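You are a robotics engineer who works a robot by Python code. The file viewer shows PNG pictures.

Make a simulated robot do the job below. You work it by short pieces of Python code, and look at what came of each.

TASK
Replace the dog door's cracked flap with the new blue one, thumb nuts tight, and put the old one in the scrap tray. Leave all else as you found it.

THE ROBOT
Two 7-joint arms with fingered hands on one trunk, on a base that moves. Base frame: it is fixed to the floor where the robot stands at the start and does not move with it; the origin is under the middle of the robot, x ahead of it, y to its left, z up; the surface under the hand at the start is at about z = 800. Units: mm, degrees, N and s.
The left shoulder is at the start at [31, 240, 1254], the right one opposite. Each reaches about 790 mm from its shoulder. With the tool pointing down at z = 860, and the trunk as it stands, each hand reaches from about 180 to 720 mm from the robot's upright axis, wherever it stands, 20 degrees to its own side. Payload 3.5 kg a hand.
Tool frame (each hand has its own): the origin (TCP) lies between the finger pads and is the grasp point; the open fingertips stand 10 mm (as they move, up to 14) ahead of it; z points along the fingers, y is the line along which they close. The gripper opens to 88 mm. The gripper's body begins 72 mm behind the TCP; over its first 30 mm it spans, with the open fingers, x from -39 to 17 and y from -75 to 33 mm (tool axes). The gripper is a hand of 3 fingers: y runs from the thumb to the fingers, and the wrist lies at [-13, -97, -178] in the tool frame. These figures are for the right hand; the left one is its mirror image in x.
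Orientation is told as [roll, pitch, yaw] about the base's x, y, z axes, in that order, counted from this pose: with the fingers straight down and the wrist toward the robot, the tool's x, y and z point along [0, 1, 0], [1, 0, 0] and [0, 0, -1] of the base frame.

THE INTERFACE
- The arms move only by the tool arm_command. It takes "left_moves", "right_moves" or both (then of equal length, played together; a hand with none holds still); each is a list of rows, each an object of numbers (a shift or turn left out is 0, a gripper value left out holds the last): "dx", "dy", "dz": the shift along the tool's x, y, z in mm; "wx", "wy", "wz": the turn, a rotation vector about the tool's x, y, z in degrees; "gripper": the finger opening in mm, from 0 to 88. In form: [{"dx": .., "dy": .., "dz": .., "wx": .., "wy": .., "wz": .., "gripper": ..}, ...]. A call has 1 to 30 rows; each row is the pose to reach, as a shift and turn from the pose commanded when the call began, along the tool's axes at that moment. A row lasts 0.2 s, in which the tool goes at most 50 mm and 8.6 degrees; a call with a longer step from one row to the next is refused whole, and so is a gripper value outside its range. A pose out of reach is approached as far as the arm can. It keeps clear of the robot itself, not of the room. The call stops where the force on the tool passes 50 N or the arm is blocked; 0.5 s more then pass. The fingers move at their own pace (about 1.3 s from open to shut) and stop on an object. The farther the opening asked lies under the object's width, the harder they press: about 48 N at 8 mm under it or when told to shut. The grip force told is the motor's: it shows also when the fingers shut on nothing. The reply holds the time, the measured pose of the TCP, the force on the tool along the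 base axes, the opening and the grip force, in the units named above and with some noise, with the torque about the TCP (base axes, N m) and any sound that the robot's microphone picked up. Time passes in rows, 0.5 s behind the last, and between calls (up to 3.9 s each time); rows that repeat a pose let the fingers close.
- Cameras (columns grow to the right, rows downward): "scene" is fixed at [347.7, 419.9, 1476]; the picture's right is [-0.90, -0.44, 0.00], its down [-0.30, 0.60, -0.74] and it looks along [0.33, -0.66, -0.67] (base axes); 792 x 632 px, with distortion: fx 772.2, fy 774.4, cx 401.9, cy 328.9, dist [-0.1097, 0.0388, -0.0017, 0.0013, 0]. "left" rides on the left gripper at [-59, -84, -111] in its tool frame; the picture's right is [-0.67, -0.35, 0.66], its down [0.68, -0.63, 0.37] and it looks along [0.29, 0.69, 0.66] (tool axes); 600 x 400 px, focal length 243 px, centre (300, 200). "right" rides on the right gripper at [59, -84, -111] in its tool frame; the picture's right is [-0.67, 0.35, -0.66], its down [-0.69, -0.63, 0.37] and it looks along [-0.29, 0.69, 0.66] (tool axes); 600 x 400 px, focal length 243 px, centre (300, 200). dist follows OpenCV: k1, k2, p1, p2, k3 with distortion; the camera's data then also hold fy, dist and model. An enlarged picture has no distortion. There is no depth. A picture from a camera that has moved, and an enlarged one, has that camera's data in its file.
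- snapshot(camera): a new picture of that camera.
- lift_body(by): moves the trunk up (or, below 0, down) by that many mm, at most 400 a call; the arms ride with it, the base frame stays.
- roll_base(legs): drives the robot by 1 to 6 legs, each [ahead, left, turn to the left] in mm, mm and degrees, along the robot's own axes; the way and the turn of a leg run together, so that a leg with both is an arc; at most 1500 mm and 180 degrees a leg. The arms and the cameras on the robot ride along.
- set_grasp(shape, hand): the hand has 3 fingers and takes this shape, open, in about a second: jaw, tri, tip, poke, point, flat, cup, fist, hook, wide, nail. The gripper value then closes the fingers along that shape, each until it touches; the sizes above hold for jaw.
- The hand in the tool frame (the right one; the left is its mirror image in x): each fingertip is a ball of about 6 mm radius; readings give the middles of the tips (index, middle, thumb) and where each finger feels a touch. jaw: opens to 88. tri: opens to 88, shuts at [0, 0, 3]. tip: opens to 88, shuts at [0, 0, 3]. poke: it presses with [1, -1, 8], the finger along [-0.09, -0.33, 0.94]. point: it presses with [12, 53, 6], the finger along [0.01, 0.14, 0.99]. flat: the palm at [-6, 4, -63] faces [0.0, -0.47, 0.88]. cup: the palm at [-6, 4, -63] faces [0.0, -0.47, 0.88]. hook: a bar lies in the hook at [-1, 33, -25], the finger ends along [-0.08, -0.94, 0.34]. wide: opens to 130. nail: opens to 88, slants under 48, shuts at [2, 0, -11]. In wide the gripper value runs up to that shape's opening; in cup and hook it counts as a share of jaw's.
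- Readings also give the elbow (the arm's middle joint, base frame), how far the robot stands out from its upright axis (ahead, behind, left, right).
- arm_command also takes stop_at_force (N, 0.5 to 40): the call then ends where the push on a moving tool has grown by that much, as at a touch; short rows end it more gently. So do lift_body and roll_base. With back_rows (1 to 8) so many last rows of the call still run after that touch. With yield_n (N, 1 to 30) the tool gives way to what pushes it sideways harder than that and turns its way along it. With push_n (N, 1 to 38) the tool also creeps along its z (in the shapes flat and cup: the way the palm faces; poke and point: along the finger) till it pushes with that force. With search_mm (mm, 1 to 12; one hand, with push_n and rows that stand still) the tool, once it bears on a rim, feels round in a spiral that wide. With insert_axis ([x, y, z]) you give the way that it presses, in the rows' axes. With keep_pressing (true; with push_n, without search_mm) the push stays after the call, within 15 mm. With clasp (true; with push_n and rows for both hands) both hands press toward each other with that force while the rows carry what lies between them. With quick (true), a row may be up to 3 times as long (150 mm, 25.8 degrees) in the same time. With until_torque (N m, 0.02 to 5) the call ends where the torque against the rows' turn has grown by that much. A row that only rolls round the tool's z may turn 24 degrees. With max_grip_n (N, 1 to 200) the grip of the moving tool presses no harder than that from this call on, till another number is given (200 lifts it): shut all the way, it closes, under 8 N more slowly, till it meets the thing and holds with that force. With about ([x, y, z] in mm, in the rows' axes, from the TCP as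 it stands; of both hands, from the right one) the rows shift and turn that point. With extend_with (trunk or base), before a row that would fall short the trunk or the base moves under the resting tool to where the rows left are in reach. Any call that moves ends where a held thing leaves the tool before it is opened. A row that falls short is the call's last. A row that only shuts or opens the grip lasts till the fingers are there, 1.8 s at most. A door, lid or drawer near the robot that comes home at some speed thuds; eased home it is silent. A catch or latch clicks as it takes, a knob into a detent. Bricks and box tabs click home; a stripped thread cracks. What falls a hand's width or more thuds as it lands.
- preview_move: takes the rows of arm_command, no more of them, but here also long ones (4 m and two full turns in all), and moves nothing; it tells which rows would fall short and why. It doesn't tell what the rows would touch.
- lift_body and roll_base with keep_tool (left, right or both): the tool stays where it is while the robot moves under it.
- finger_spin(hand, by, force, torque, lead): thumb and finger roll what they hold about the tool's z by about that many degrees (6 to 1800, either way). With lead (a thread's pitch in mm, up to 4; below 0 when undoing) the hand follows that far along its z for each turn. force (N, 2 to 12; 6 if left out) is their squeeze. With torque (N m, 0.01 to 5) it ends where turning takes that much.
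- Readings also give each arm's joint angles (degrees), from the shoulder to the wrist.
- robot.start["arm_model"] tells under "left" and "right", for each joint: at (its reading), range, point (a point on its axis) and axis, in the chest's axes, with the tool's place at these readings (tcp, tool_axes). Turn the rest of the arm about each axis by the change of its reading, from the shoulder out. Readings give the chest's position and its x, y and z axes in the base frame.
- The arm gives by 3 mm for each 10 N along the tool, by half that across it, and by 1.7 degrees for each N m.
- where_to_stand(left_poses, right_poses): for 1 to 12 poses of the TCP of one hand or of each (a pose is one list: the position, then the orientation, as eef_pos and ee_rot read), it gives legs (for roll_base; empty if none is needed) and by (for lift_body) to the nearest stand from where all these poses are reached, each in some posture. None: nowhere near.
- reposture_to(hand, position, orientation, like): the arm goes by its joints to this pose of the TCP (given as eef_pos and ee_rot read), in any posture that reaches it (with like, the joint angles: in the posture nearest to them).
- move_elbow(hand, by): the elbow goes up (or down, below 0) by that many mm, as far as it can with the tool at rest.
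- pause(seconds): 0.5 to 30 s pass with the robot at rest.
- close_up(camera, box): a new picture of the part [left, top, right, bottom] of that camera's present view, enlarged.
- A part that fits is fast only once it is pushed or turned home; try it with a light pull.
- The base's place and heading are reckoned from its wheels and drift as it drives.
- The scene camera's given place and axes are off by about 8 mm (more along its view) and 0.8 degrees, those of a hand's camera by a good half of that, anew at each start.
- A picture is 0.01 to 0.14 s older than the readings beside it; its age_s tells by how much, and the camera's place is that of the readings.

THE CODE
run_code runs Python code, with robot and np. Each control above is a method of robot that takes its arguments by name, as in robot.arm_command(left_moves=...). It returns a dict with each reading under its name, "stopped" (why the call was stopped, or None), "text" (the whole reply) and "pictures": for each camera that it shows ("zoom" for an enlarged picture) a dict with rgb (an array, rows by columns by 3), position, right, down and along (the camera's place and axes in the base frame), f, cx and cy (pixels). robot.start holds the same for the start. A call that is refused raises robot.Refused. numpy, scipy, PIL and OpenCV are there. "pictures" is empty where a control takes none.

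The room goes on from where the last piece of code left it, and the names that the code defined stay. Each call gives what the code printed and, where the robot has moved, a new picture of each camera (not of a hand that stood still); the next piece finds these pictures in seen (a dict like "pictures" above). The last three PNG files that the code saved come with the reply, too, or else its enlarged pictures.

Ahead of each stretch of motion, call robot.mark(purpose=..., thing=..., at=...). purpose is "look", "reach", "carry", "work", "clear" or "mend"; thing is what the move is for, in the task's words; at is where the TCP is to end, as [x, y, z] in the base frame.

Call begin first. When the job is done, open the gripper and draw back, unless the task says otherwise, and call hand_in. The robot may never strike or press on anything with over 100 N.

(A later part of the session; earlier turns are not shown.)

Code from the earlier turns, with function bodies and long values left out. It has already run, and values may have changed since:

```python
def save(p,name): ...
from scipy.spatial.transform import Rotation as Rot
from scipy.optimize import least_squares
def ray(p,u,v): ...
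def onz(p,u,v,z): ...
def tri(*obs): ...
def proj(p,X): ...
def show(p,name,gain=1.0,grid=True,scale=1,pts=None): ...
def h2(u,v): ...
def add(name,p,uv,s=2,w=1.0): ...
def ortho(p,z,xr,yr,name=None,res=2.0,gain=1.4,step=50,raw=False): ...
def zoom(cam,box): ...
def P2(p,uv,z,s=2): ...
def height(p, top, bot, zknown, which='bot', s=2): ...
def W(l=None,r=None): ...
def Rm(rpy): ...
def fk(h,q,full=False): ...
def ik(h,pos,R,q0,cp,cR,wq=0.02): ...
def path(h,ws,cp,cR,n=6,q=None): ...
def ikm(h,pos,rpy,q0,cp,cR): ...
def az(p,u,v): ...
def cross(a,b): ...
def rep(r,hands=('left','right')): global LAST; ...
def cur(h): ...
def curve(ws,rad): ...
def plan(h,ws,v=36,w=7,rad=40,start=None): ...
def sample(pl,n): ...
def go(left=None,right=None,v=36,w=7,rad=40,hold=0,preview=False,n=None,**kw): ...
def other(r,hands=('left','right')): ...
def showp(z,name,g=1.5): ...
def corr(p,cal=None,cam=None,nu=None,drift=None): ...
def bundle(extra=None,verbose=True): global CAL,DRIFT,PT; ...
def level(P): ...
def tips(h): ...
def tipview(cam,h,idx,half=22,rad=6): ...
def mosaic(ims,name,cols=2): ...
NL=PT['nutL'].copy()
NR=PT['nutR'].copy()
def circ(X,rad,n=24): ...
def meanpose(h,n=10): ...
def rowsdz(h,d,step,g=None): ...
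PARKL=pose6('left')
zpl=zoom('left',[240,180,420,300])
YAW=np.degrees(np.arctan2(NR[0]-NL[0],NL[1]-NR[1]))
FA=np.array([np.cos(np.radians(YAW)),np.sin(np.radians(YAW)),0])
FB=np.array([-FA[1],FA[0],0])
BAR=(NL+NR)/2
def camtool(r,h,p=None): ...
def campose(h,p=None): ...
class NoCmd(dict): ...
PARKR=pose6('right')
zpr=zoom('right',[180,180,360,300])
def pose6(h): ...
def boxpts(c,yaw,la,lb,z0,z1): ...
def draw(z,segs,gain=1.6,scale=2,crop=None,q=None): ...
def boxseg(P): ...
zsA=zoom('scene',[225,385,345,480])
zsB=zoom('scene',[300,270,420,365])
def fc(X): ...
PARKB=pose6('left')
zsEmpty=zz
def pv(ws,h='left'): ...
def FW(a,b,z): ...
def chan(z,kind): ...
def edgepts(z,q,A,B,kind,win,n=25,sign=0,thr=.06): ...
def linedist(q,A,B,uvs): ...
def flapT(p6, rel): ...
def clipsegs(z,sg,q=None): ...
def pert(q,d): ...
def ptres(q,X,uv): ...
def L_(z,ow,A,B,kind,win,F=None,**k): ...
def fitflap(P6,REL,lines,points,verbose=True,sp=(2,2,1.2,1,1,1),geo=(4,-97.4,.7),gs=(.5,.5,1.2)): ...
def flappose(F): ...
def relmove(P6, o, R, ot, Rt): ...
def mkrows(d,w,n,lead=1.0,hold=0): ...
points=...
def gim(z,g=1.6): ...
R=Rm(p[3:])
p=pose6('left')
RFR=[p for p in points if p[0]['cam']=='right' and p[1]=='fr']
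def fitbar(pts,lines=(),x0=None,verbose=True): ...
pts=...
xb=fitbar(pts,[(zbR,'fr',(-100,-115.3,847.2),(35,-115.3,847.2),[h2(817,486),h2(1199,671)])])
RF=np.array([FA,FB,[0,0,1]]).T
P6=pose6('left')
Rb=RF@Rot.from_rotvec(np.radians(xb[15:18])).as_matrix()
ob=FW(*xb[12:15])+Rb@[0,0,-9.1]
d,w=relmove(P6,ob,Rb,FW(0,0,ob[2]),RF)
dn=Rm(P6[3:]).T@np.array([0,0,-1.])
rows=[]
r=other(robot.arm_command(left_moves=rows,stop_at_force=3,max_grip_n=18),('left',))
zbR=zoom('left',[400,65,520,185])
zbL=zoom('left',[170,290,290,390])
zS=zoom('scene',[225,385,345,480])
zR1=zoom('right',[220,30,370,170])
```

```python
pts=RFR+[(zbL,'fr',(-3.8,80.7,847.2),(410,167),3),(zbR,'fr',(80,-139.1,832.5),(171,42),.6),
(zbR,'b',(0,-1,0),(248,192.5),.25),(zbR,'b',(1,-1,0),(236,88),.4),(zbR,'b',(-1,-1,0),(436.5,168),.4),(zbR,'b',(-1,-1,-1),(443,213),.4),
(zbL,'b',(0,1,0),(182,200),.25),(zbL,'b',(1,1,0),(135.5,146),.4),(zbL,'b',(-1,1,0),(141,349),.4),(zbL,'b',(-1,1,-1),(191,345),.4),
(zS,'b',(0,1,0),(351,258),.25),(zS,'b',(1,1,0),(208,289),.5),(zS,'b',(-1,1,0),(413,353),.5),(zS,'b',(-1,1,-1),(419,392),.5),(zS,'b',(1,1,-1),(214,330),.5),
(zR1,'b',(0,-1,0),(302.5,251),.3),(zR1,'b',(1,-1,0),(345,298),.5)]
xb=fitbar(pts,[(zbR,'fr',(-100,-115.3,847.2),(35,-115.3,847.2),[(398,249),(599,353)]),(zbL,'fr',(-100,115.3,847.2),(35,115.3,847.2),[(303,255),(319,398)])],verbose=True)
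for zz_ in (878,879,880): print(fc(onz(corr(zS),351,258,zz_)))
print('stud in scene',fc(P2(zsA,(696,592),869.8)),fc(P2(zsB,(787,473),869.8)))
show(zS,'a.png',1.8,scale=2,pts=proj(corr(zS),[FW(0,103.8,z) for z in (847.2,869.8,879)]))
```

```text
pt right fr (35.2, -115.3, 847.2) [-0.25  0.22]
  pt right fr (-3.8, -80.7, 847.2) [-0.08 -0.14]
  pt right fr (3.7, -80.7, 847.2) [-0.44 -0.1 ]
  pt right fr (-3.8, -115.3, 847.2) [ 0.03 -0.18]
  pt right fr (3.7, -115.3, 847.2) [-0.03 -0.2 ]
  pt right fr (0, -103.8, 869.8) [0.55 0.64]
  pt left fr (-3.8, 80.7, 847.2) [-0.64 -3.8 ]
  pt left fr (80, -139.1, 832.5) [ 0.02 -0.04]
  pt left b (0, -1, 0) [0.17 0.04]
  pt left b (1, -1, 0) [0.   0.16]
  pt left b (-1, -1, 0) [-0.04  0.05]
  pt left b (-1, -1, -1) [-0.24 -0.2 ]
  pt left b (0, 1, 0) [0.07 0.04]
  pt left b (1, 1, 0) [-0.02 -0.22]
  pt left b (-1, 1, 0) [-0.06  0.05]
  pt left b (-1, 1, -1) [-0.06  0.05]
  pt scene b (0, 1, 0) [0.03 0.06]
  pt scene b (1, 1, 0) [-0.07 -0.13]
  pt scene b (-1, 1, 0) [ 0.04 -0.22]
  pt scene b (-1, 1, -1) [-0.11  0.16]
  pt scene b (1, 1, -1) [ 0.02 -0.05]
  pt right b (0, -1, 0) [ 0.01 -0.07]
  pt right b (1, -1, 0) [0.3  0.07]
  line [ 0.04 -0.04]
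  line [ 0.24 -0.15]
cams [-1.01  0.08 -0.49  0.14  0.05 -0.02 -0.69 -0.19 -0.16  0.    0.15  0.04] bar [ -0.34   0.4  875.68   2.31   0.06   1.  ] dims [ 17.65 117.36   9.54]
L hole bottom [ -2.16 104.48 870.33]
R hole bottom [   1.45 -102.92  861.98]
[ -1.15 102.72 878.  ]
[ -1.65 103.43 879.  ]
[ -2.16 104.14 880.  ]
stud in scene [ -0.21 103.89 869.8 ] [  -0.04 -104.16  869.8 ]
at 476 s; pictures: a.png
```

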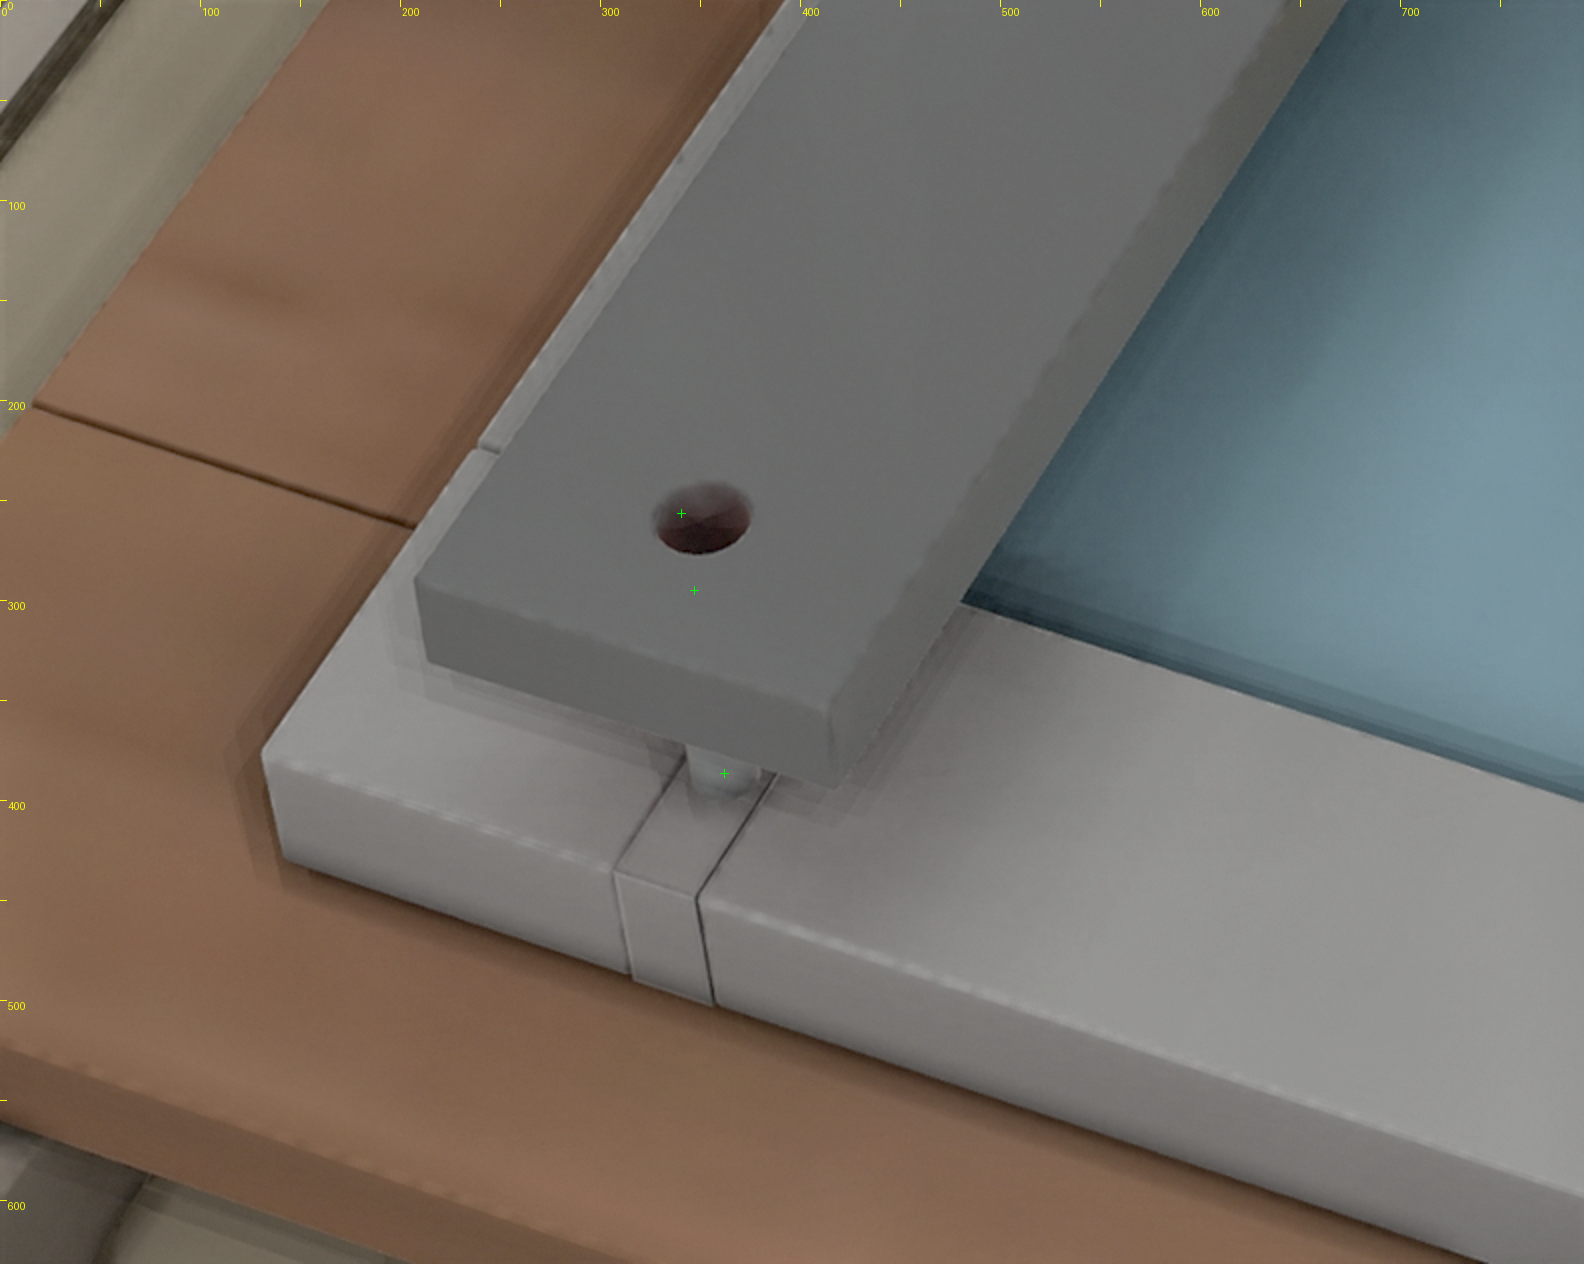

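```python
P6=pose6('left');Rb=RF@Rot.from_rotvec(np.radians(xb[15:18])).as_matrix();ob=FW(*xb[12:15])+Rb@[0,0,-9.3]
rows=[]
for ty,tr,zd in [(.5,0,-.3),(1,0,-.3),(1,0,0),(1,.15,.8),(1,.3,1.8),(1,.45,2.8),(1,.6,3.8),(1,.7,4.8),(1,.8,5.8)]:
    Rt=RF@Rot.from_rotvec(np.radians([xb[15]*(1-tr),xb[16],xb[17]-1.1*ty])).as_matrix()
    d,w=relmove(P6,ob,Rb,ob+ty*(.45*FA-.5*FB)-[0,0,zd],Rt)
    rows.append({k:round(float(s),3) for k,s in zip(('dx','dy','dz','wx','wy','wz'),np.r_[d,w])})
r=other(robot.arm_command(left_moves=rows,stop_at_force=3,max_grip_n=18),('left',))
print(pose6('left'),P6)
zbR=zoom('left',[400,65,520,185]);zbL=zoom('left',[170,290,290,390]);zS=zoom('scene',[225,385,345,480]);zR1=zoom('right',[220,30,370,170])
mosaic([gim(zS),gim(zR1,1.9),gim(zbL,1.8),gim(zbR,1.8)],'c.png')
```

```text
t 478.3 stopped None
  left [702.3, -77.9, 869.2] [-2.6, -0.4, 3.9] F [1.2, 0.5, -1.3] T [-0.01, 0.01, 0.03] open 28.4 17.9 elb [452.6, 183.7, 1022.6] q [37.5, 13.6, -41.1, 84.2, 30.3, -98.0, 96.3]
  >> ['left_touch: [[-4.8, 17.8, 3.1], [10.2, 18.3, 3.9], [-0.4, -18.5, 2.6]]', "left joints allow a turn about the tool's z of: [140.0, -80.0]"]
[702.   -78.42 869.26  -2.56  -0.37   3.88] [702.24 -78.06 875.    -0.98  -0.44   4.72]
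at 478 s; pictures: scene, left, c.png
```

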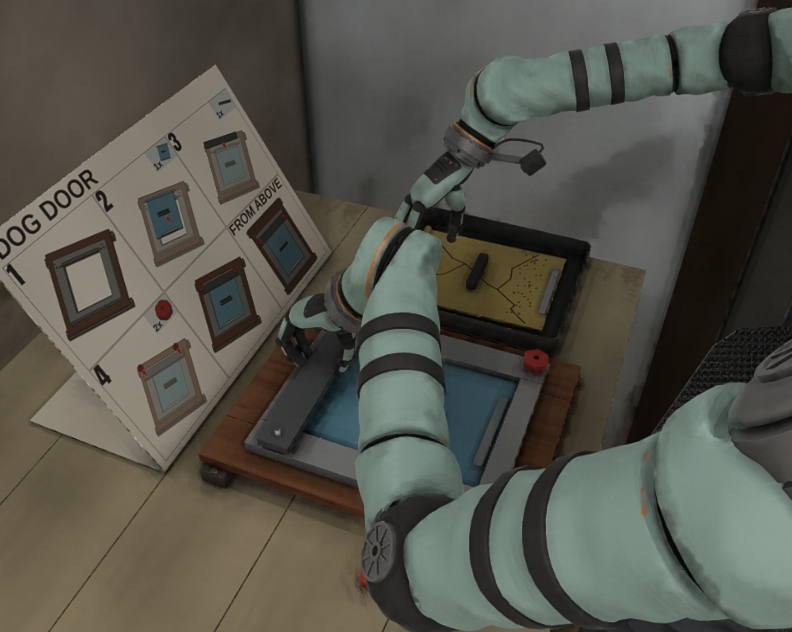

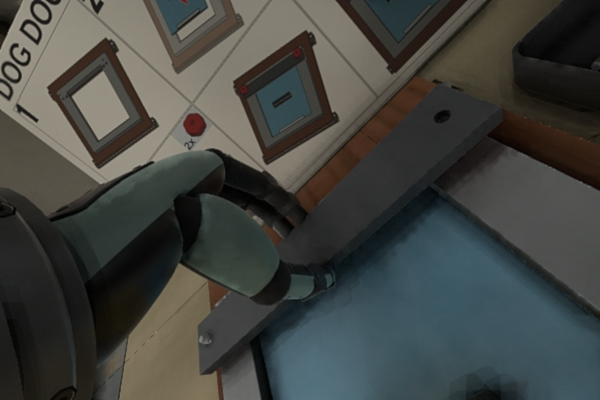

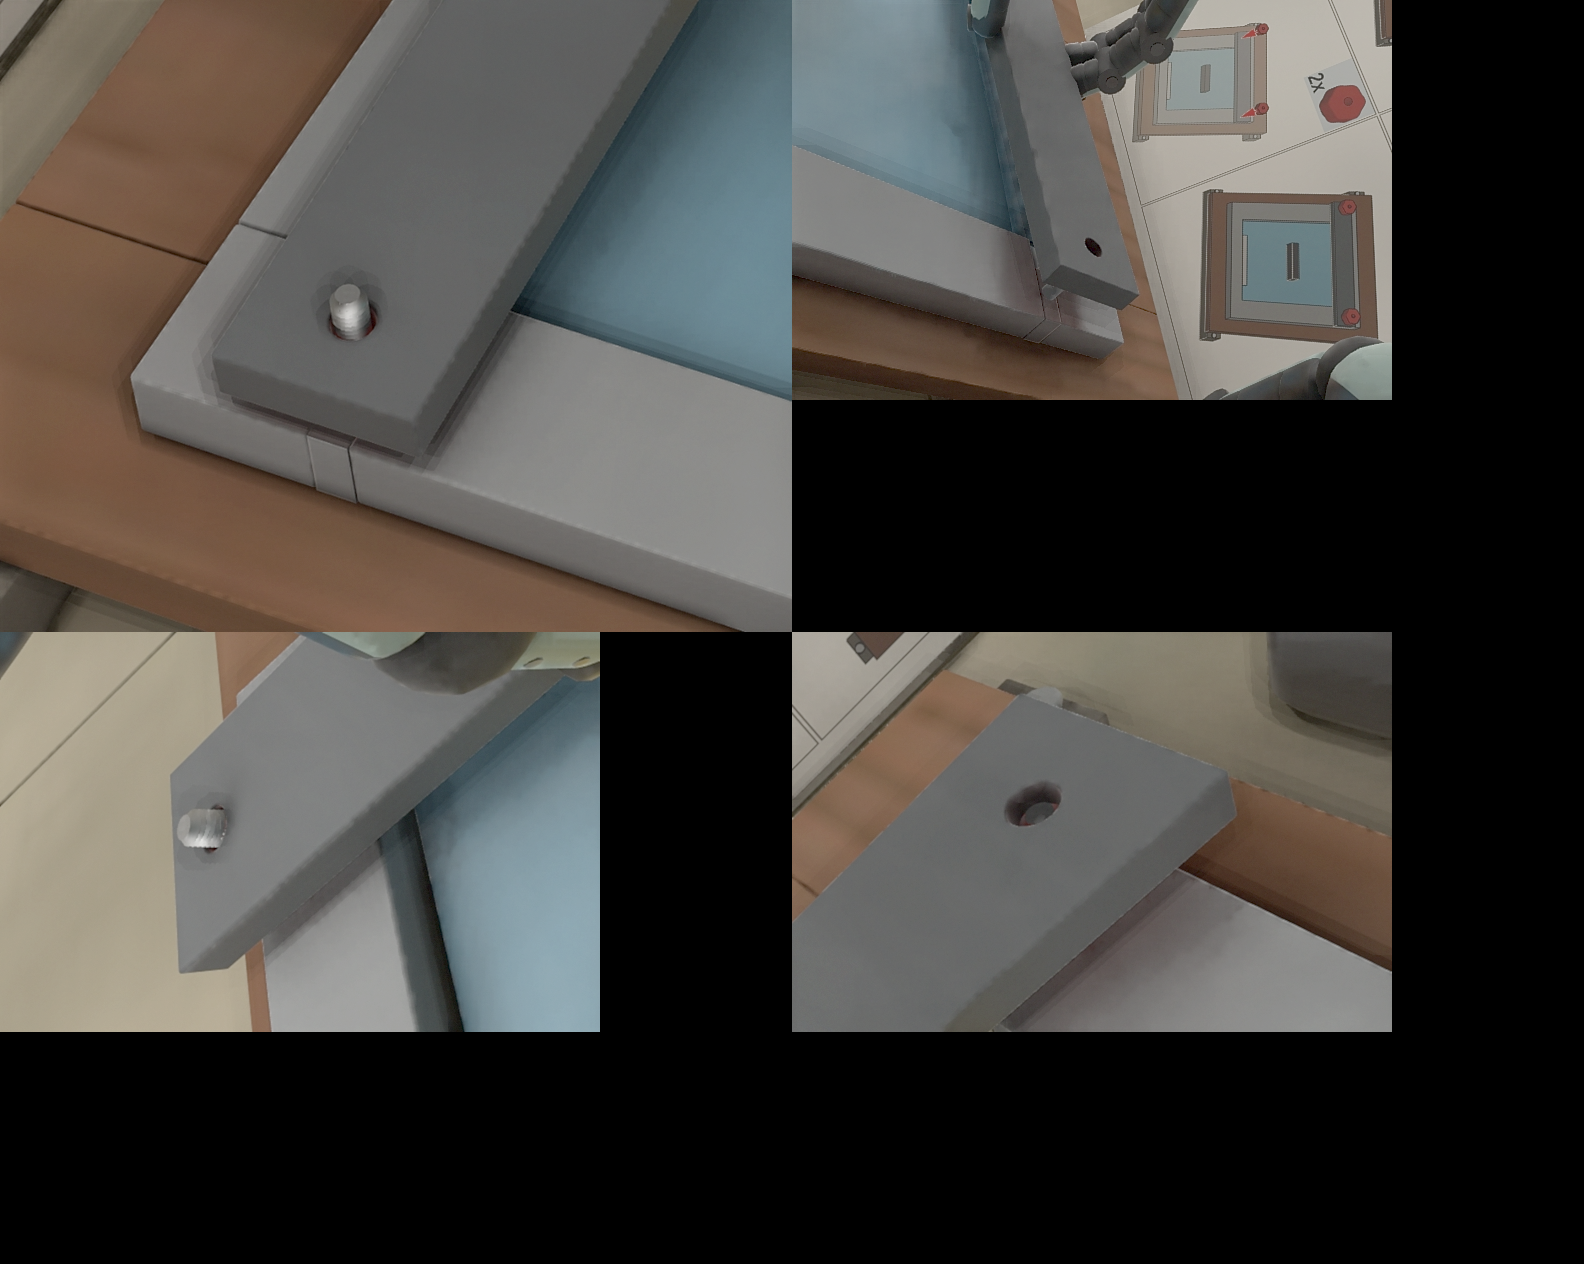

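```python
P6=pose6('left');ob=P6[:3]+[0,0,-5];Rb=np.eye(3);rows=[]
for tr,zd in [(.3,.8),(.6,2),(.85,3.5),(1,5),(1,6.5),(1,8),(1,9.3),(1,10.4),(1,11.3),(1,12.2),(1,13),(1,13.8),(1,14.6),(1,15.4),(1,16.2)]:
    d,w=relmove(P6,ob,Rb,ob-[0,0,zd],Rot.from_rotvec(FA*np.radians(2.7*tr)).as_matrix())
    rows.append({k:round(float(s),3) for k,s in zip(('dx','dy','dz','wx','wy','wz'),np.r_[d,w])})
r=other(robot.arm_command(left_moves=rows,stop_at_force=4,max_grip_n=18),('left',))
print(pose6('left'),P6)
zbR=zoom('left',[400,65,520,185]);zbL=zoom('left',[170,290,290,390]);zS=zoom('scene',[225,385,345,480]);zR1=zoom('right',[220,30,370,170])
mosaic([gim(zS),gim(zR1,1.9),gim(zbL,1.8),gim(zbR,1.8)],'c.png')
```

```text
t 481.6 stopped stopped in row 14 (left hand): the force on the tool changed by as much as was asked; the commanded pose now lies on the row's line, as far along as the tool got
  left [703.0, -78.4, 856.8] [-0.3, -0.3, 3.7] F [-0.4, 0.4, -0.2] T [0.03, 0.01, 0.04] open 28.4 17.8 elb [451.8, 177.5, 1026.7] q [38.1, 12.5, -42.3, 81.0, 28.9, -97.5, 96.0]
  >> ['left_touch: [[-4.9, 17.8, 2.9], [9.9, 17.7, 3.3], [0.8, -18.3, 3.2]]', "left joints allow a turn about the tool's z of: [130.0, -70.0]", "stopped in row 14 (left hand): the force on the tool changed by as much as was asked; the commanded pose now lies on the row's line, as far along as the tool got"]
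[703.05 -78.41 856.98  -0.23  -0.41   3.73] [702.   -78.42 869.26  -2.56  -0.37   3.88]
at 482 s; pictures: scene, left, c.png
```

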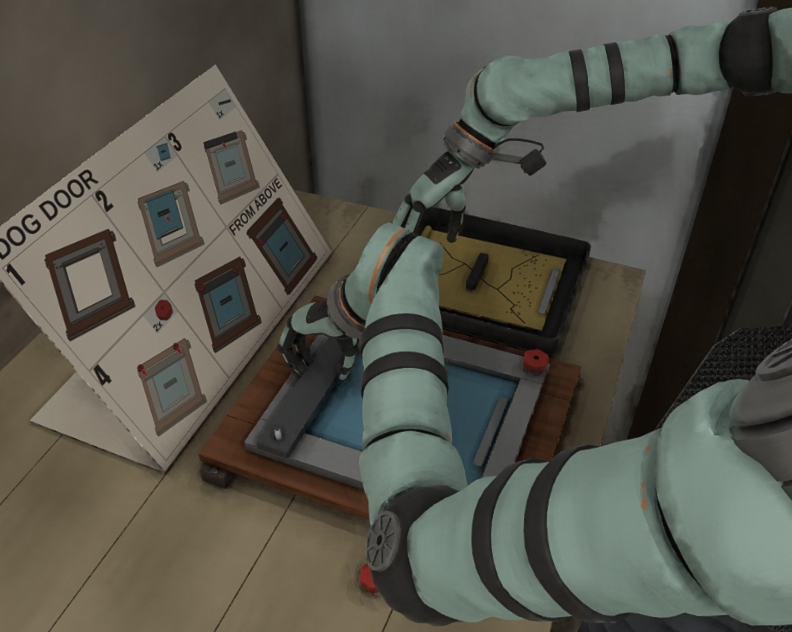

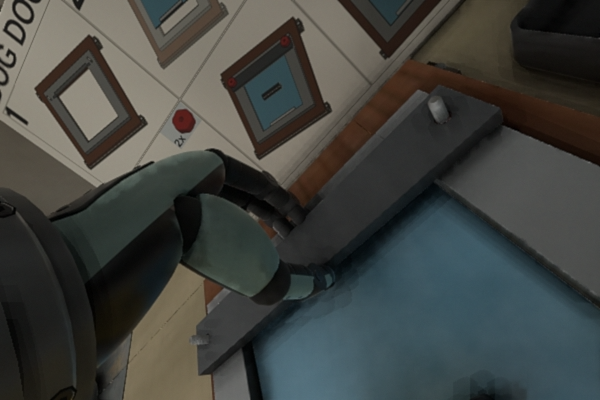

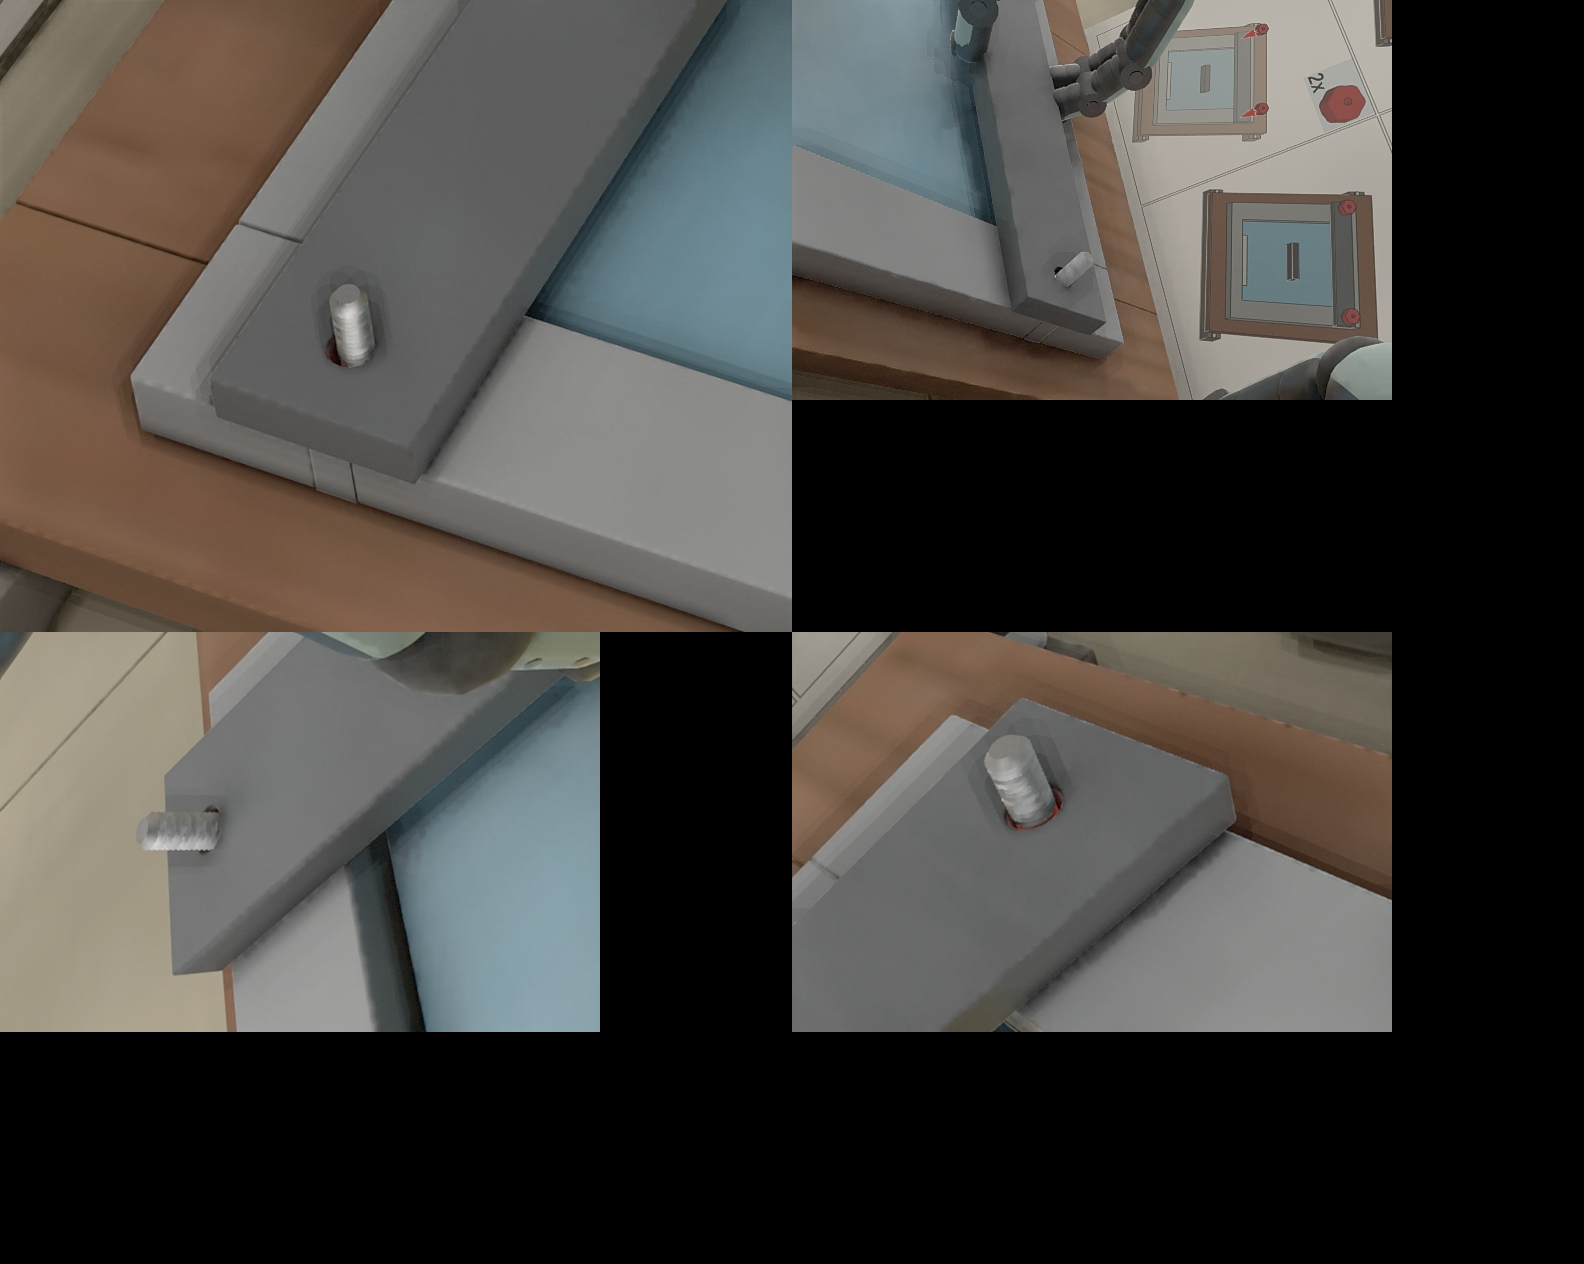

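```python
QL=P2(zsEmpty,(715,1152),818.0);QR=P2(zsEmpty,(1327,330),864.7);print(QL,QR,PARKL,PARKR)
robot.mark(purpose='clear',thing='clamp bar',at=[690,-55,900])
r=other(robot.arm_command(left_moves=[{'gripper':47}]),())
p=pose6('left')
robot.mark(purpose='reach',thing='thumb nuts',at=[float(QL[0]),float(QL[1]),815.5])
r=go(left=[[p[0],p[1],905,3.7,55],[QL[0]+10,QL[1]-8,900,-24,75],[QL[0],QL[1],860,-26,80]],right=[[560,-240,915,35,70],[QR[0],QR[1],900,25,80]],rad=[25,25],v=30)
r=other(robot.set_grasp(shape='tip',hand='left'),());r=other(robot.set_grasp(shape='tip',hand='right'),())
r=go(left=[[QL[0],QL[1],840,-26,48],[QL[0],QL[1],815.6,-26,44]],right=[[QR[0],QR[1],885,25,48],[QR[0],QR[1],862.3,25,44]],v=14,rad=10,hold=1,max_grip_n=8)
print(pose6('left'),pose6('right'))
zl6=zoom('left',[240,180,420,300]);zr6=zoom('right',[180,180,360,300])
mosaic([gim(zl6),gim(zpl),gim(zr6,1.8),gim(zpr,1.8)],'a.png')
zS=zoom('scene',[225,385,345,480]);zSB=zoom('scene',[300,270,420,365]);zSR=zoom('scene',[490,320,590,400]);mosaic([gim(zS),gim(zSB),gim(zSR)],'b.png')
```

```text
[545.1  103.98 818.  ] [ 491.32 -192.54  864.7 ] [544.9 105.5 817.8  -0.2   0.1 -25.8] [ 491.6 -192.8  860.1   -0.1   -0.1   25.3]
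t 483.0 stopped None
  >> ['left_mean force: [0.22, -0.04, 0.44]', 'right_mean force: [-0.23, 0.11, 0.03]', "left joints allow a turn about the tool's z of: [130.0, -70.0]"]
t 486.6 stopped None
  left [547.1, 104.9, 859.0] [-0.3, 0.4, -25.8] F [-0.1, -0.7, -0.3] T [0.0, 0.01, 0.02] open 79.2 0.0 elb [325.7, 409.1, 1047.6] q [2.6, 50.8, -36.0, 128.8, 35.8, -75.3, 64.6]
  right [492.1, -191.2, 901.6] [0.0, 0.2, 25.0] F [0.0, -0.2, 0.5] T [0.0, -0.01, 0.01] open 80.3 0.0 elb [277.1, -497.2, 1094.1] q [37.4, 49.9, -65.2, 128.2, 45.5, -75.6, 69.5]
  >> ["left joints allow a turn about the tool's z of: [300.0, -90.0]", "right joints allow a turn about the tool's z of: [90.0, -290.0]"]
t 487.5 stopped None
t 488.6 stopped None
t 490.4 stopped None
  left [544.2, 104.8, 815.5] [0.0, 0.1, -25.8] F [-1.1, -1.0, 0.1] T [0.0, -0.02, -0.02] open 44.4 0.1 elb [309.7, 398.0, 1037.0] q [1.0, 47.4, -39.0, 121.5, 27.8, -67.5, 61.7]
  right [492.4, -193.2, 862.8] [0.1, 0.2, 25.0] F [-0.2, 0.0, -0.8] T [0.01, 0.07, 0.0] open 43.5 0.0 elb [268.4, -490.9, 1080.7] q [34.0, 47.8, -66.9, 122.6, 39.2, -69.5, 66.3]
  >> ["left joints allow a turn about the tool's z of: [50.0, -80.0]", "right joints allow a turn about the tool's z of: [90.0, -50.0]"]
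[544.35 103.85 815.64   0.07   0.05 -25.77] [ 492.01 -193.6   861.96    0.13    0.11   25.03]
at 490 s; pictures: scene, right, left, a.png, b.png
```

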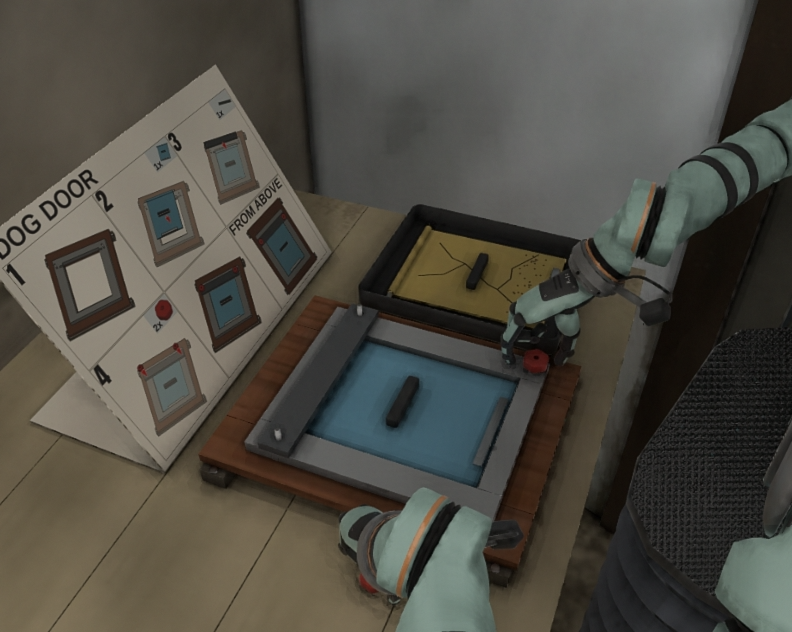

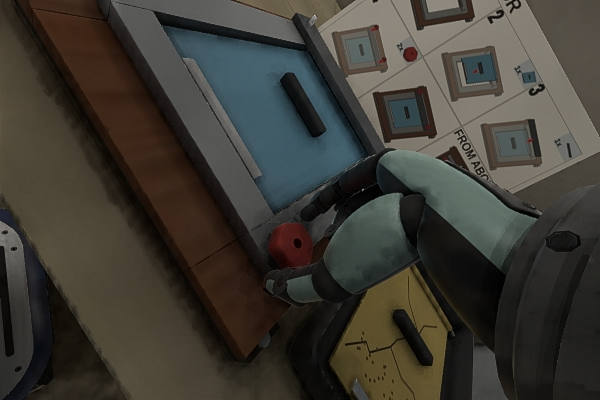

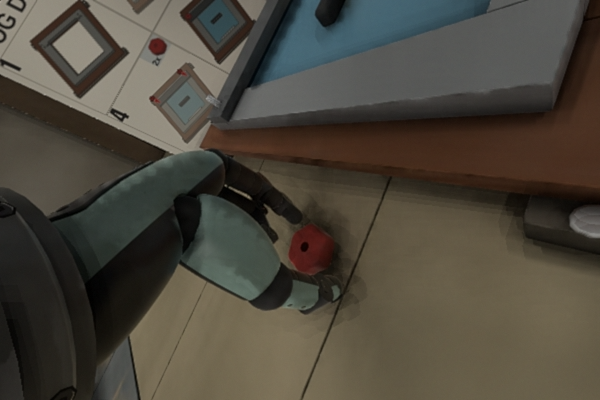

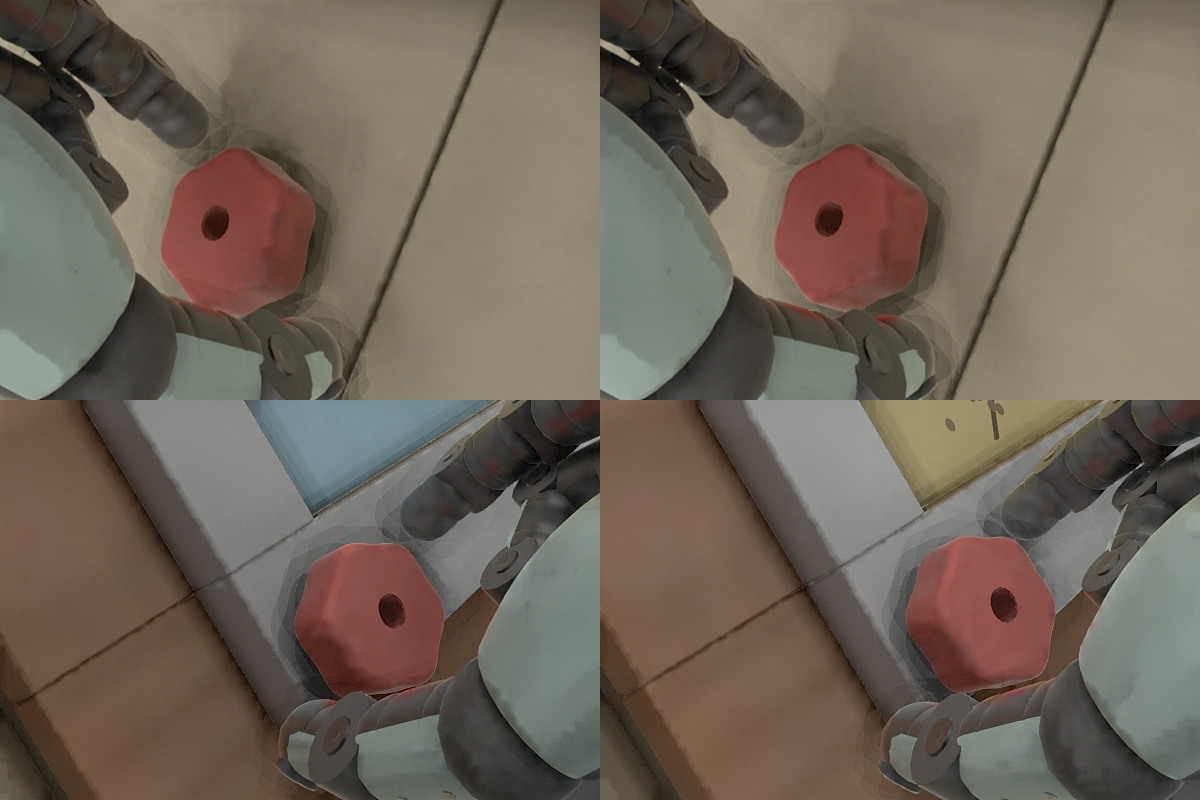

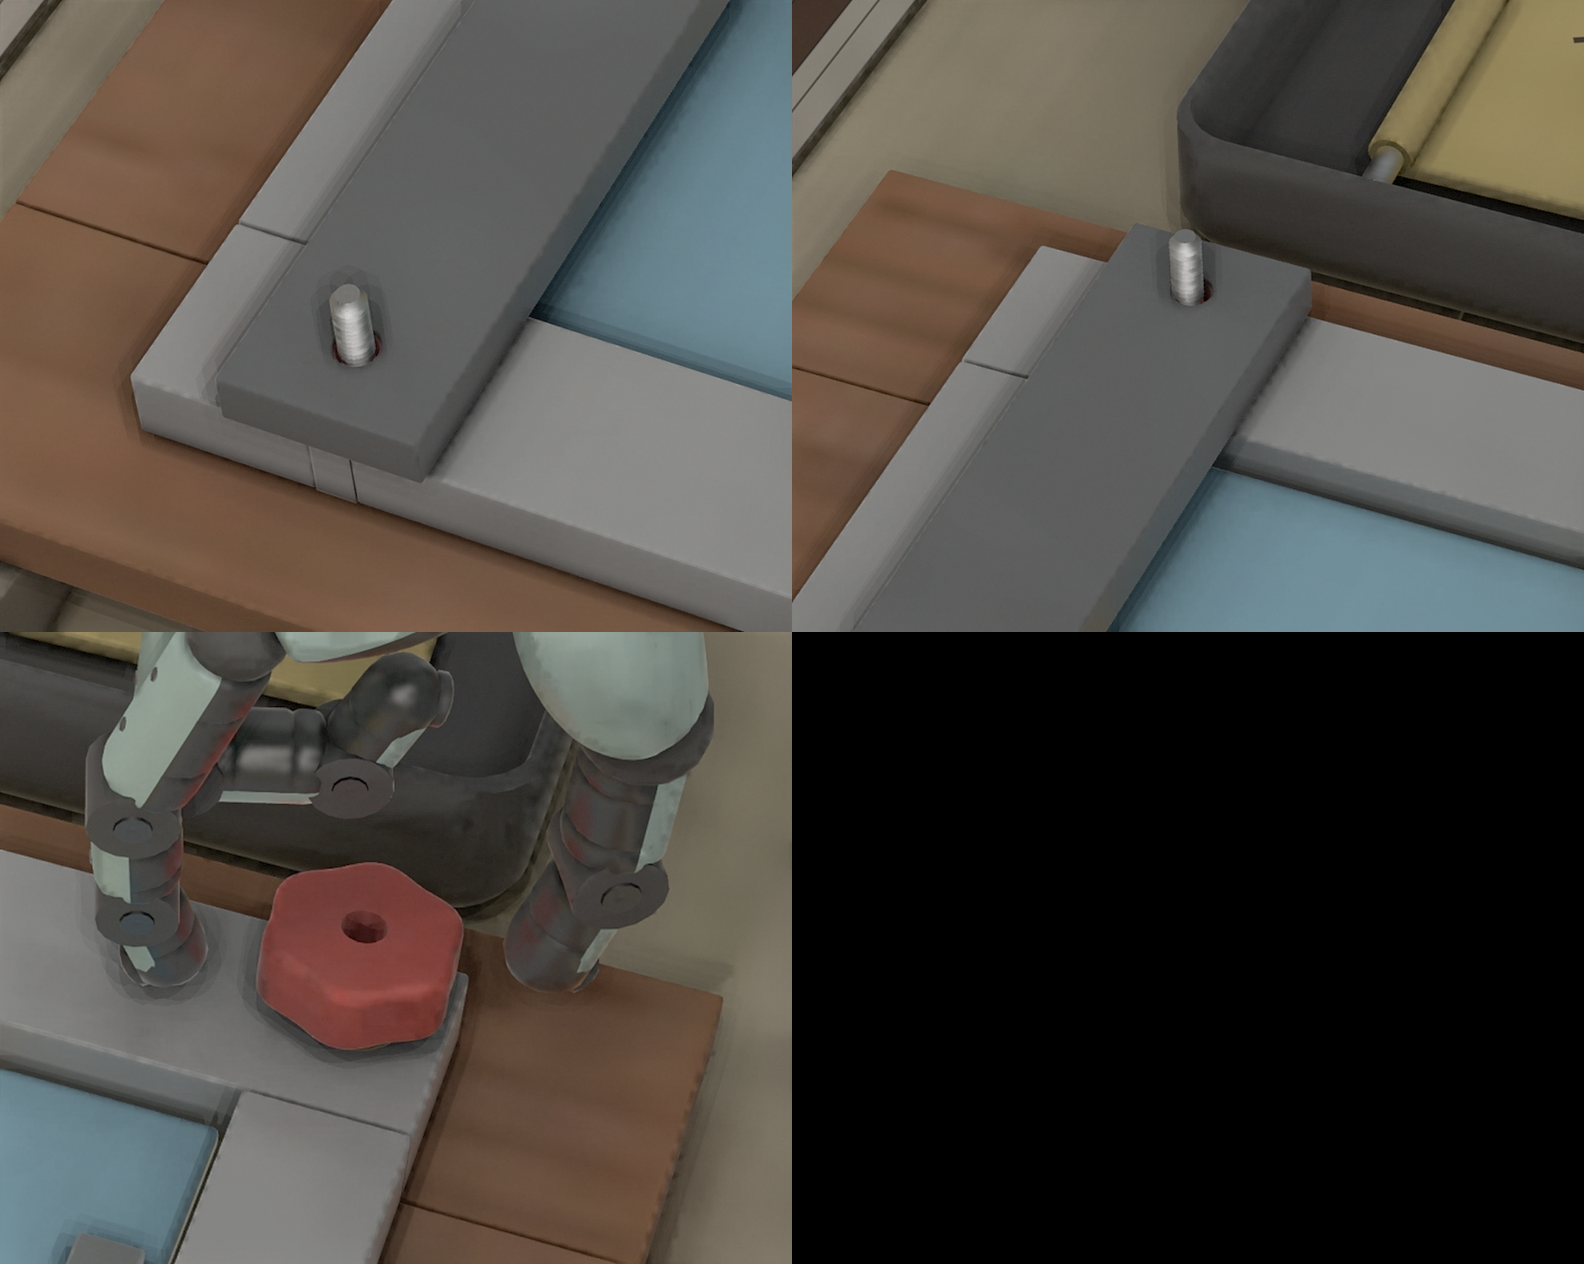

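```python
robot.mark(purpose='carry',thing='thumb nuts',at=[694.5,28.6,876])
r=other(robot.arm_command(left_moves=[{'gripper':16}]*5,right_moves=[{'gripper':16}]*5,max_grip_n=8))
print(r['left_fingertips'],r['right_fingertips'])
zlg=zoom('left',[270,205,360,285]);zrg=zoom('right',[245,205,335,285])
pl,pr=pose6('left'),pose6('right');print(pl,pr)
r=go(left=[[pl[0],pl[1],905,-26],[NL[0],NL[1],910,-26],[NL[0],NL[1],889,-26]],right=[[pr[0],pr[1],910,25],[NR[0],NR[1],912,40],[NR[0],NR[1],889,40]],rad=[35,16],v=24,hold=1,max_grip_n=8)
print(pose6('left'),pose6('right'),r['left_fingertips'],r['right_fingertips'])
zl7=zoom('left',[270,205,360,285]);zr7=zoom('right',[245,205,335,285]);zS=zoom('scene',[225,375,345,470]);zSB=zoom('scene',[300,260,420,355])
mosaic([gim(zlg),gim(zl7),gim(zrg,1.8),gim(zr7,1.8)],'a.png')
show(zS,'b.png',1.7,scale=2,pts=proj(corr(zS),[FW(0,103.8,z) for z in (869.8,891.5)]));show(zSB,'c.png',1.7,scale=2,pts=proj(corr(zSB),[FW(0,-104,z) for z in (869.8,891.5)]))
```

```text
t 492.5 stopped None
  left [543.9, 105.3, 815.2] [0.0, 0.1, -25.8] F [-0.4, -0.7, -0.2] T [0.0, -0.01, -0.01] open 24.1 8.7 elb [310.4, 396.7, 1039.1] q [0.9, 47.5, -39.0, 121.5, 27.7, -67.4, 61.7]
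  right [492.4, -193.2, 862.8] [0.1, 0.2, 25.0] F [-0.3, 0.0, -0.2] T [0.01, 0.01, -0.02] open 24.6 7.6 elb [268.4, -490.9, 1080.7] q [34.0, 47.9, -66.9, 122.6, 39.2, -69.5, 66.3]
  >> ['left_mean force: [-0.04, -0.01, 0.1]', 'left_touch: [[-1.0, 14.6, 2.8], -, [-0.4, -15.2, 2.4]]', 'right_mean force: [-0.06, -0.04, 0.09]', 'right_touch: [[1.4, 13.2, 2.4], -, [-0.3, -15.0, 1.9]]', "left joints allow a turn about the tool's z of: [50.0, -80.0]", "right joints allow a turn about the tool's z of: [90.0, -50.0]"]
[[-1.2, 17.3, 2.9], [7.0, -2.6, -48.7], [0.1, -19.2, 2.2]] [[-0.3, 17.1, 3.6], [-8.0, -2.0, -48.0], [0.9, -19.2, 2.3]]
[544.06 104.3  815.35   0.07   0.05 -25.77] [ 492.01 -193.61  862.02    0.12    0.11   25.03]
t 496.5 stopped None
  left [695.5, 27.1, 890.2] [0.0, 0.0, -26.2] F [0.0, -0.2, 0.3] T [0.03, 0.01, 0.0] open 24.0 8.2 elb [440.6, 316.0, 1047.8] q [30.2, 38.1, -37.7, 102.0, 49.1, -78.9, 57.5]
  right [711.7, -175.3, 890.1] [-0.2, 0.0, 40.0] F [-0.6, 0.0, 0.2] T [0.02, 0.0, 0.0] open 24.6 8.1 elb [405.1, -398.0, 1134.3] q [61.1, 28.2, -65.8, 68.7, 81.0, -50.0, 9.8]
  >> ['left_touch: [[0.3, 13.3, 3.5], -, [-0.1, -15.0, 1.5]]', 'right_touch: [[0.9, 13.4, 3.0], -, [-0.3, -14.7, 2.1]]', "left joints allow a turn about the tool's z of: [270.0, -100.0]", "right joints allow a turn about the tool's z of: [120.0, -40.0]"]
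[695.58  26.68 889.87   0.03  -0.08 -26.23] [ 710.92 -176.57  890.64   -0.14    0.04   39.97] [[0.1, 15.9, 3.7], [7.0, -2.6, -48.7], [-0.1, -20.4, 2.9]] [[-0.3, 17.1, 3.6], [-7.6, -1.9, -48.7], [0.9, -19.2, 2.3]]
at 496 s; pictures: scene, right, left, a.png, b.png, c.png
```

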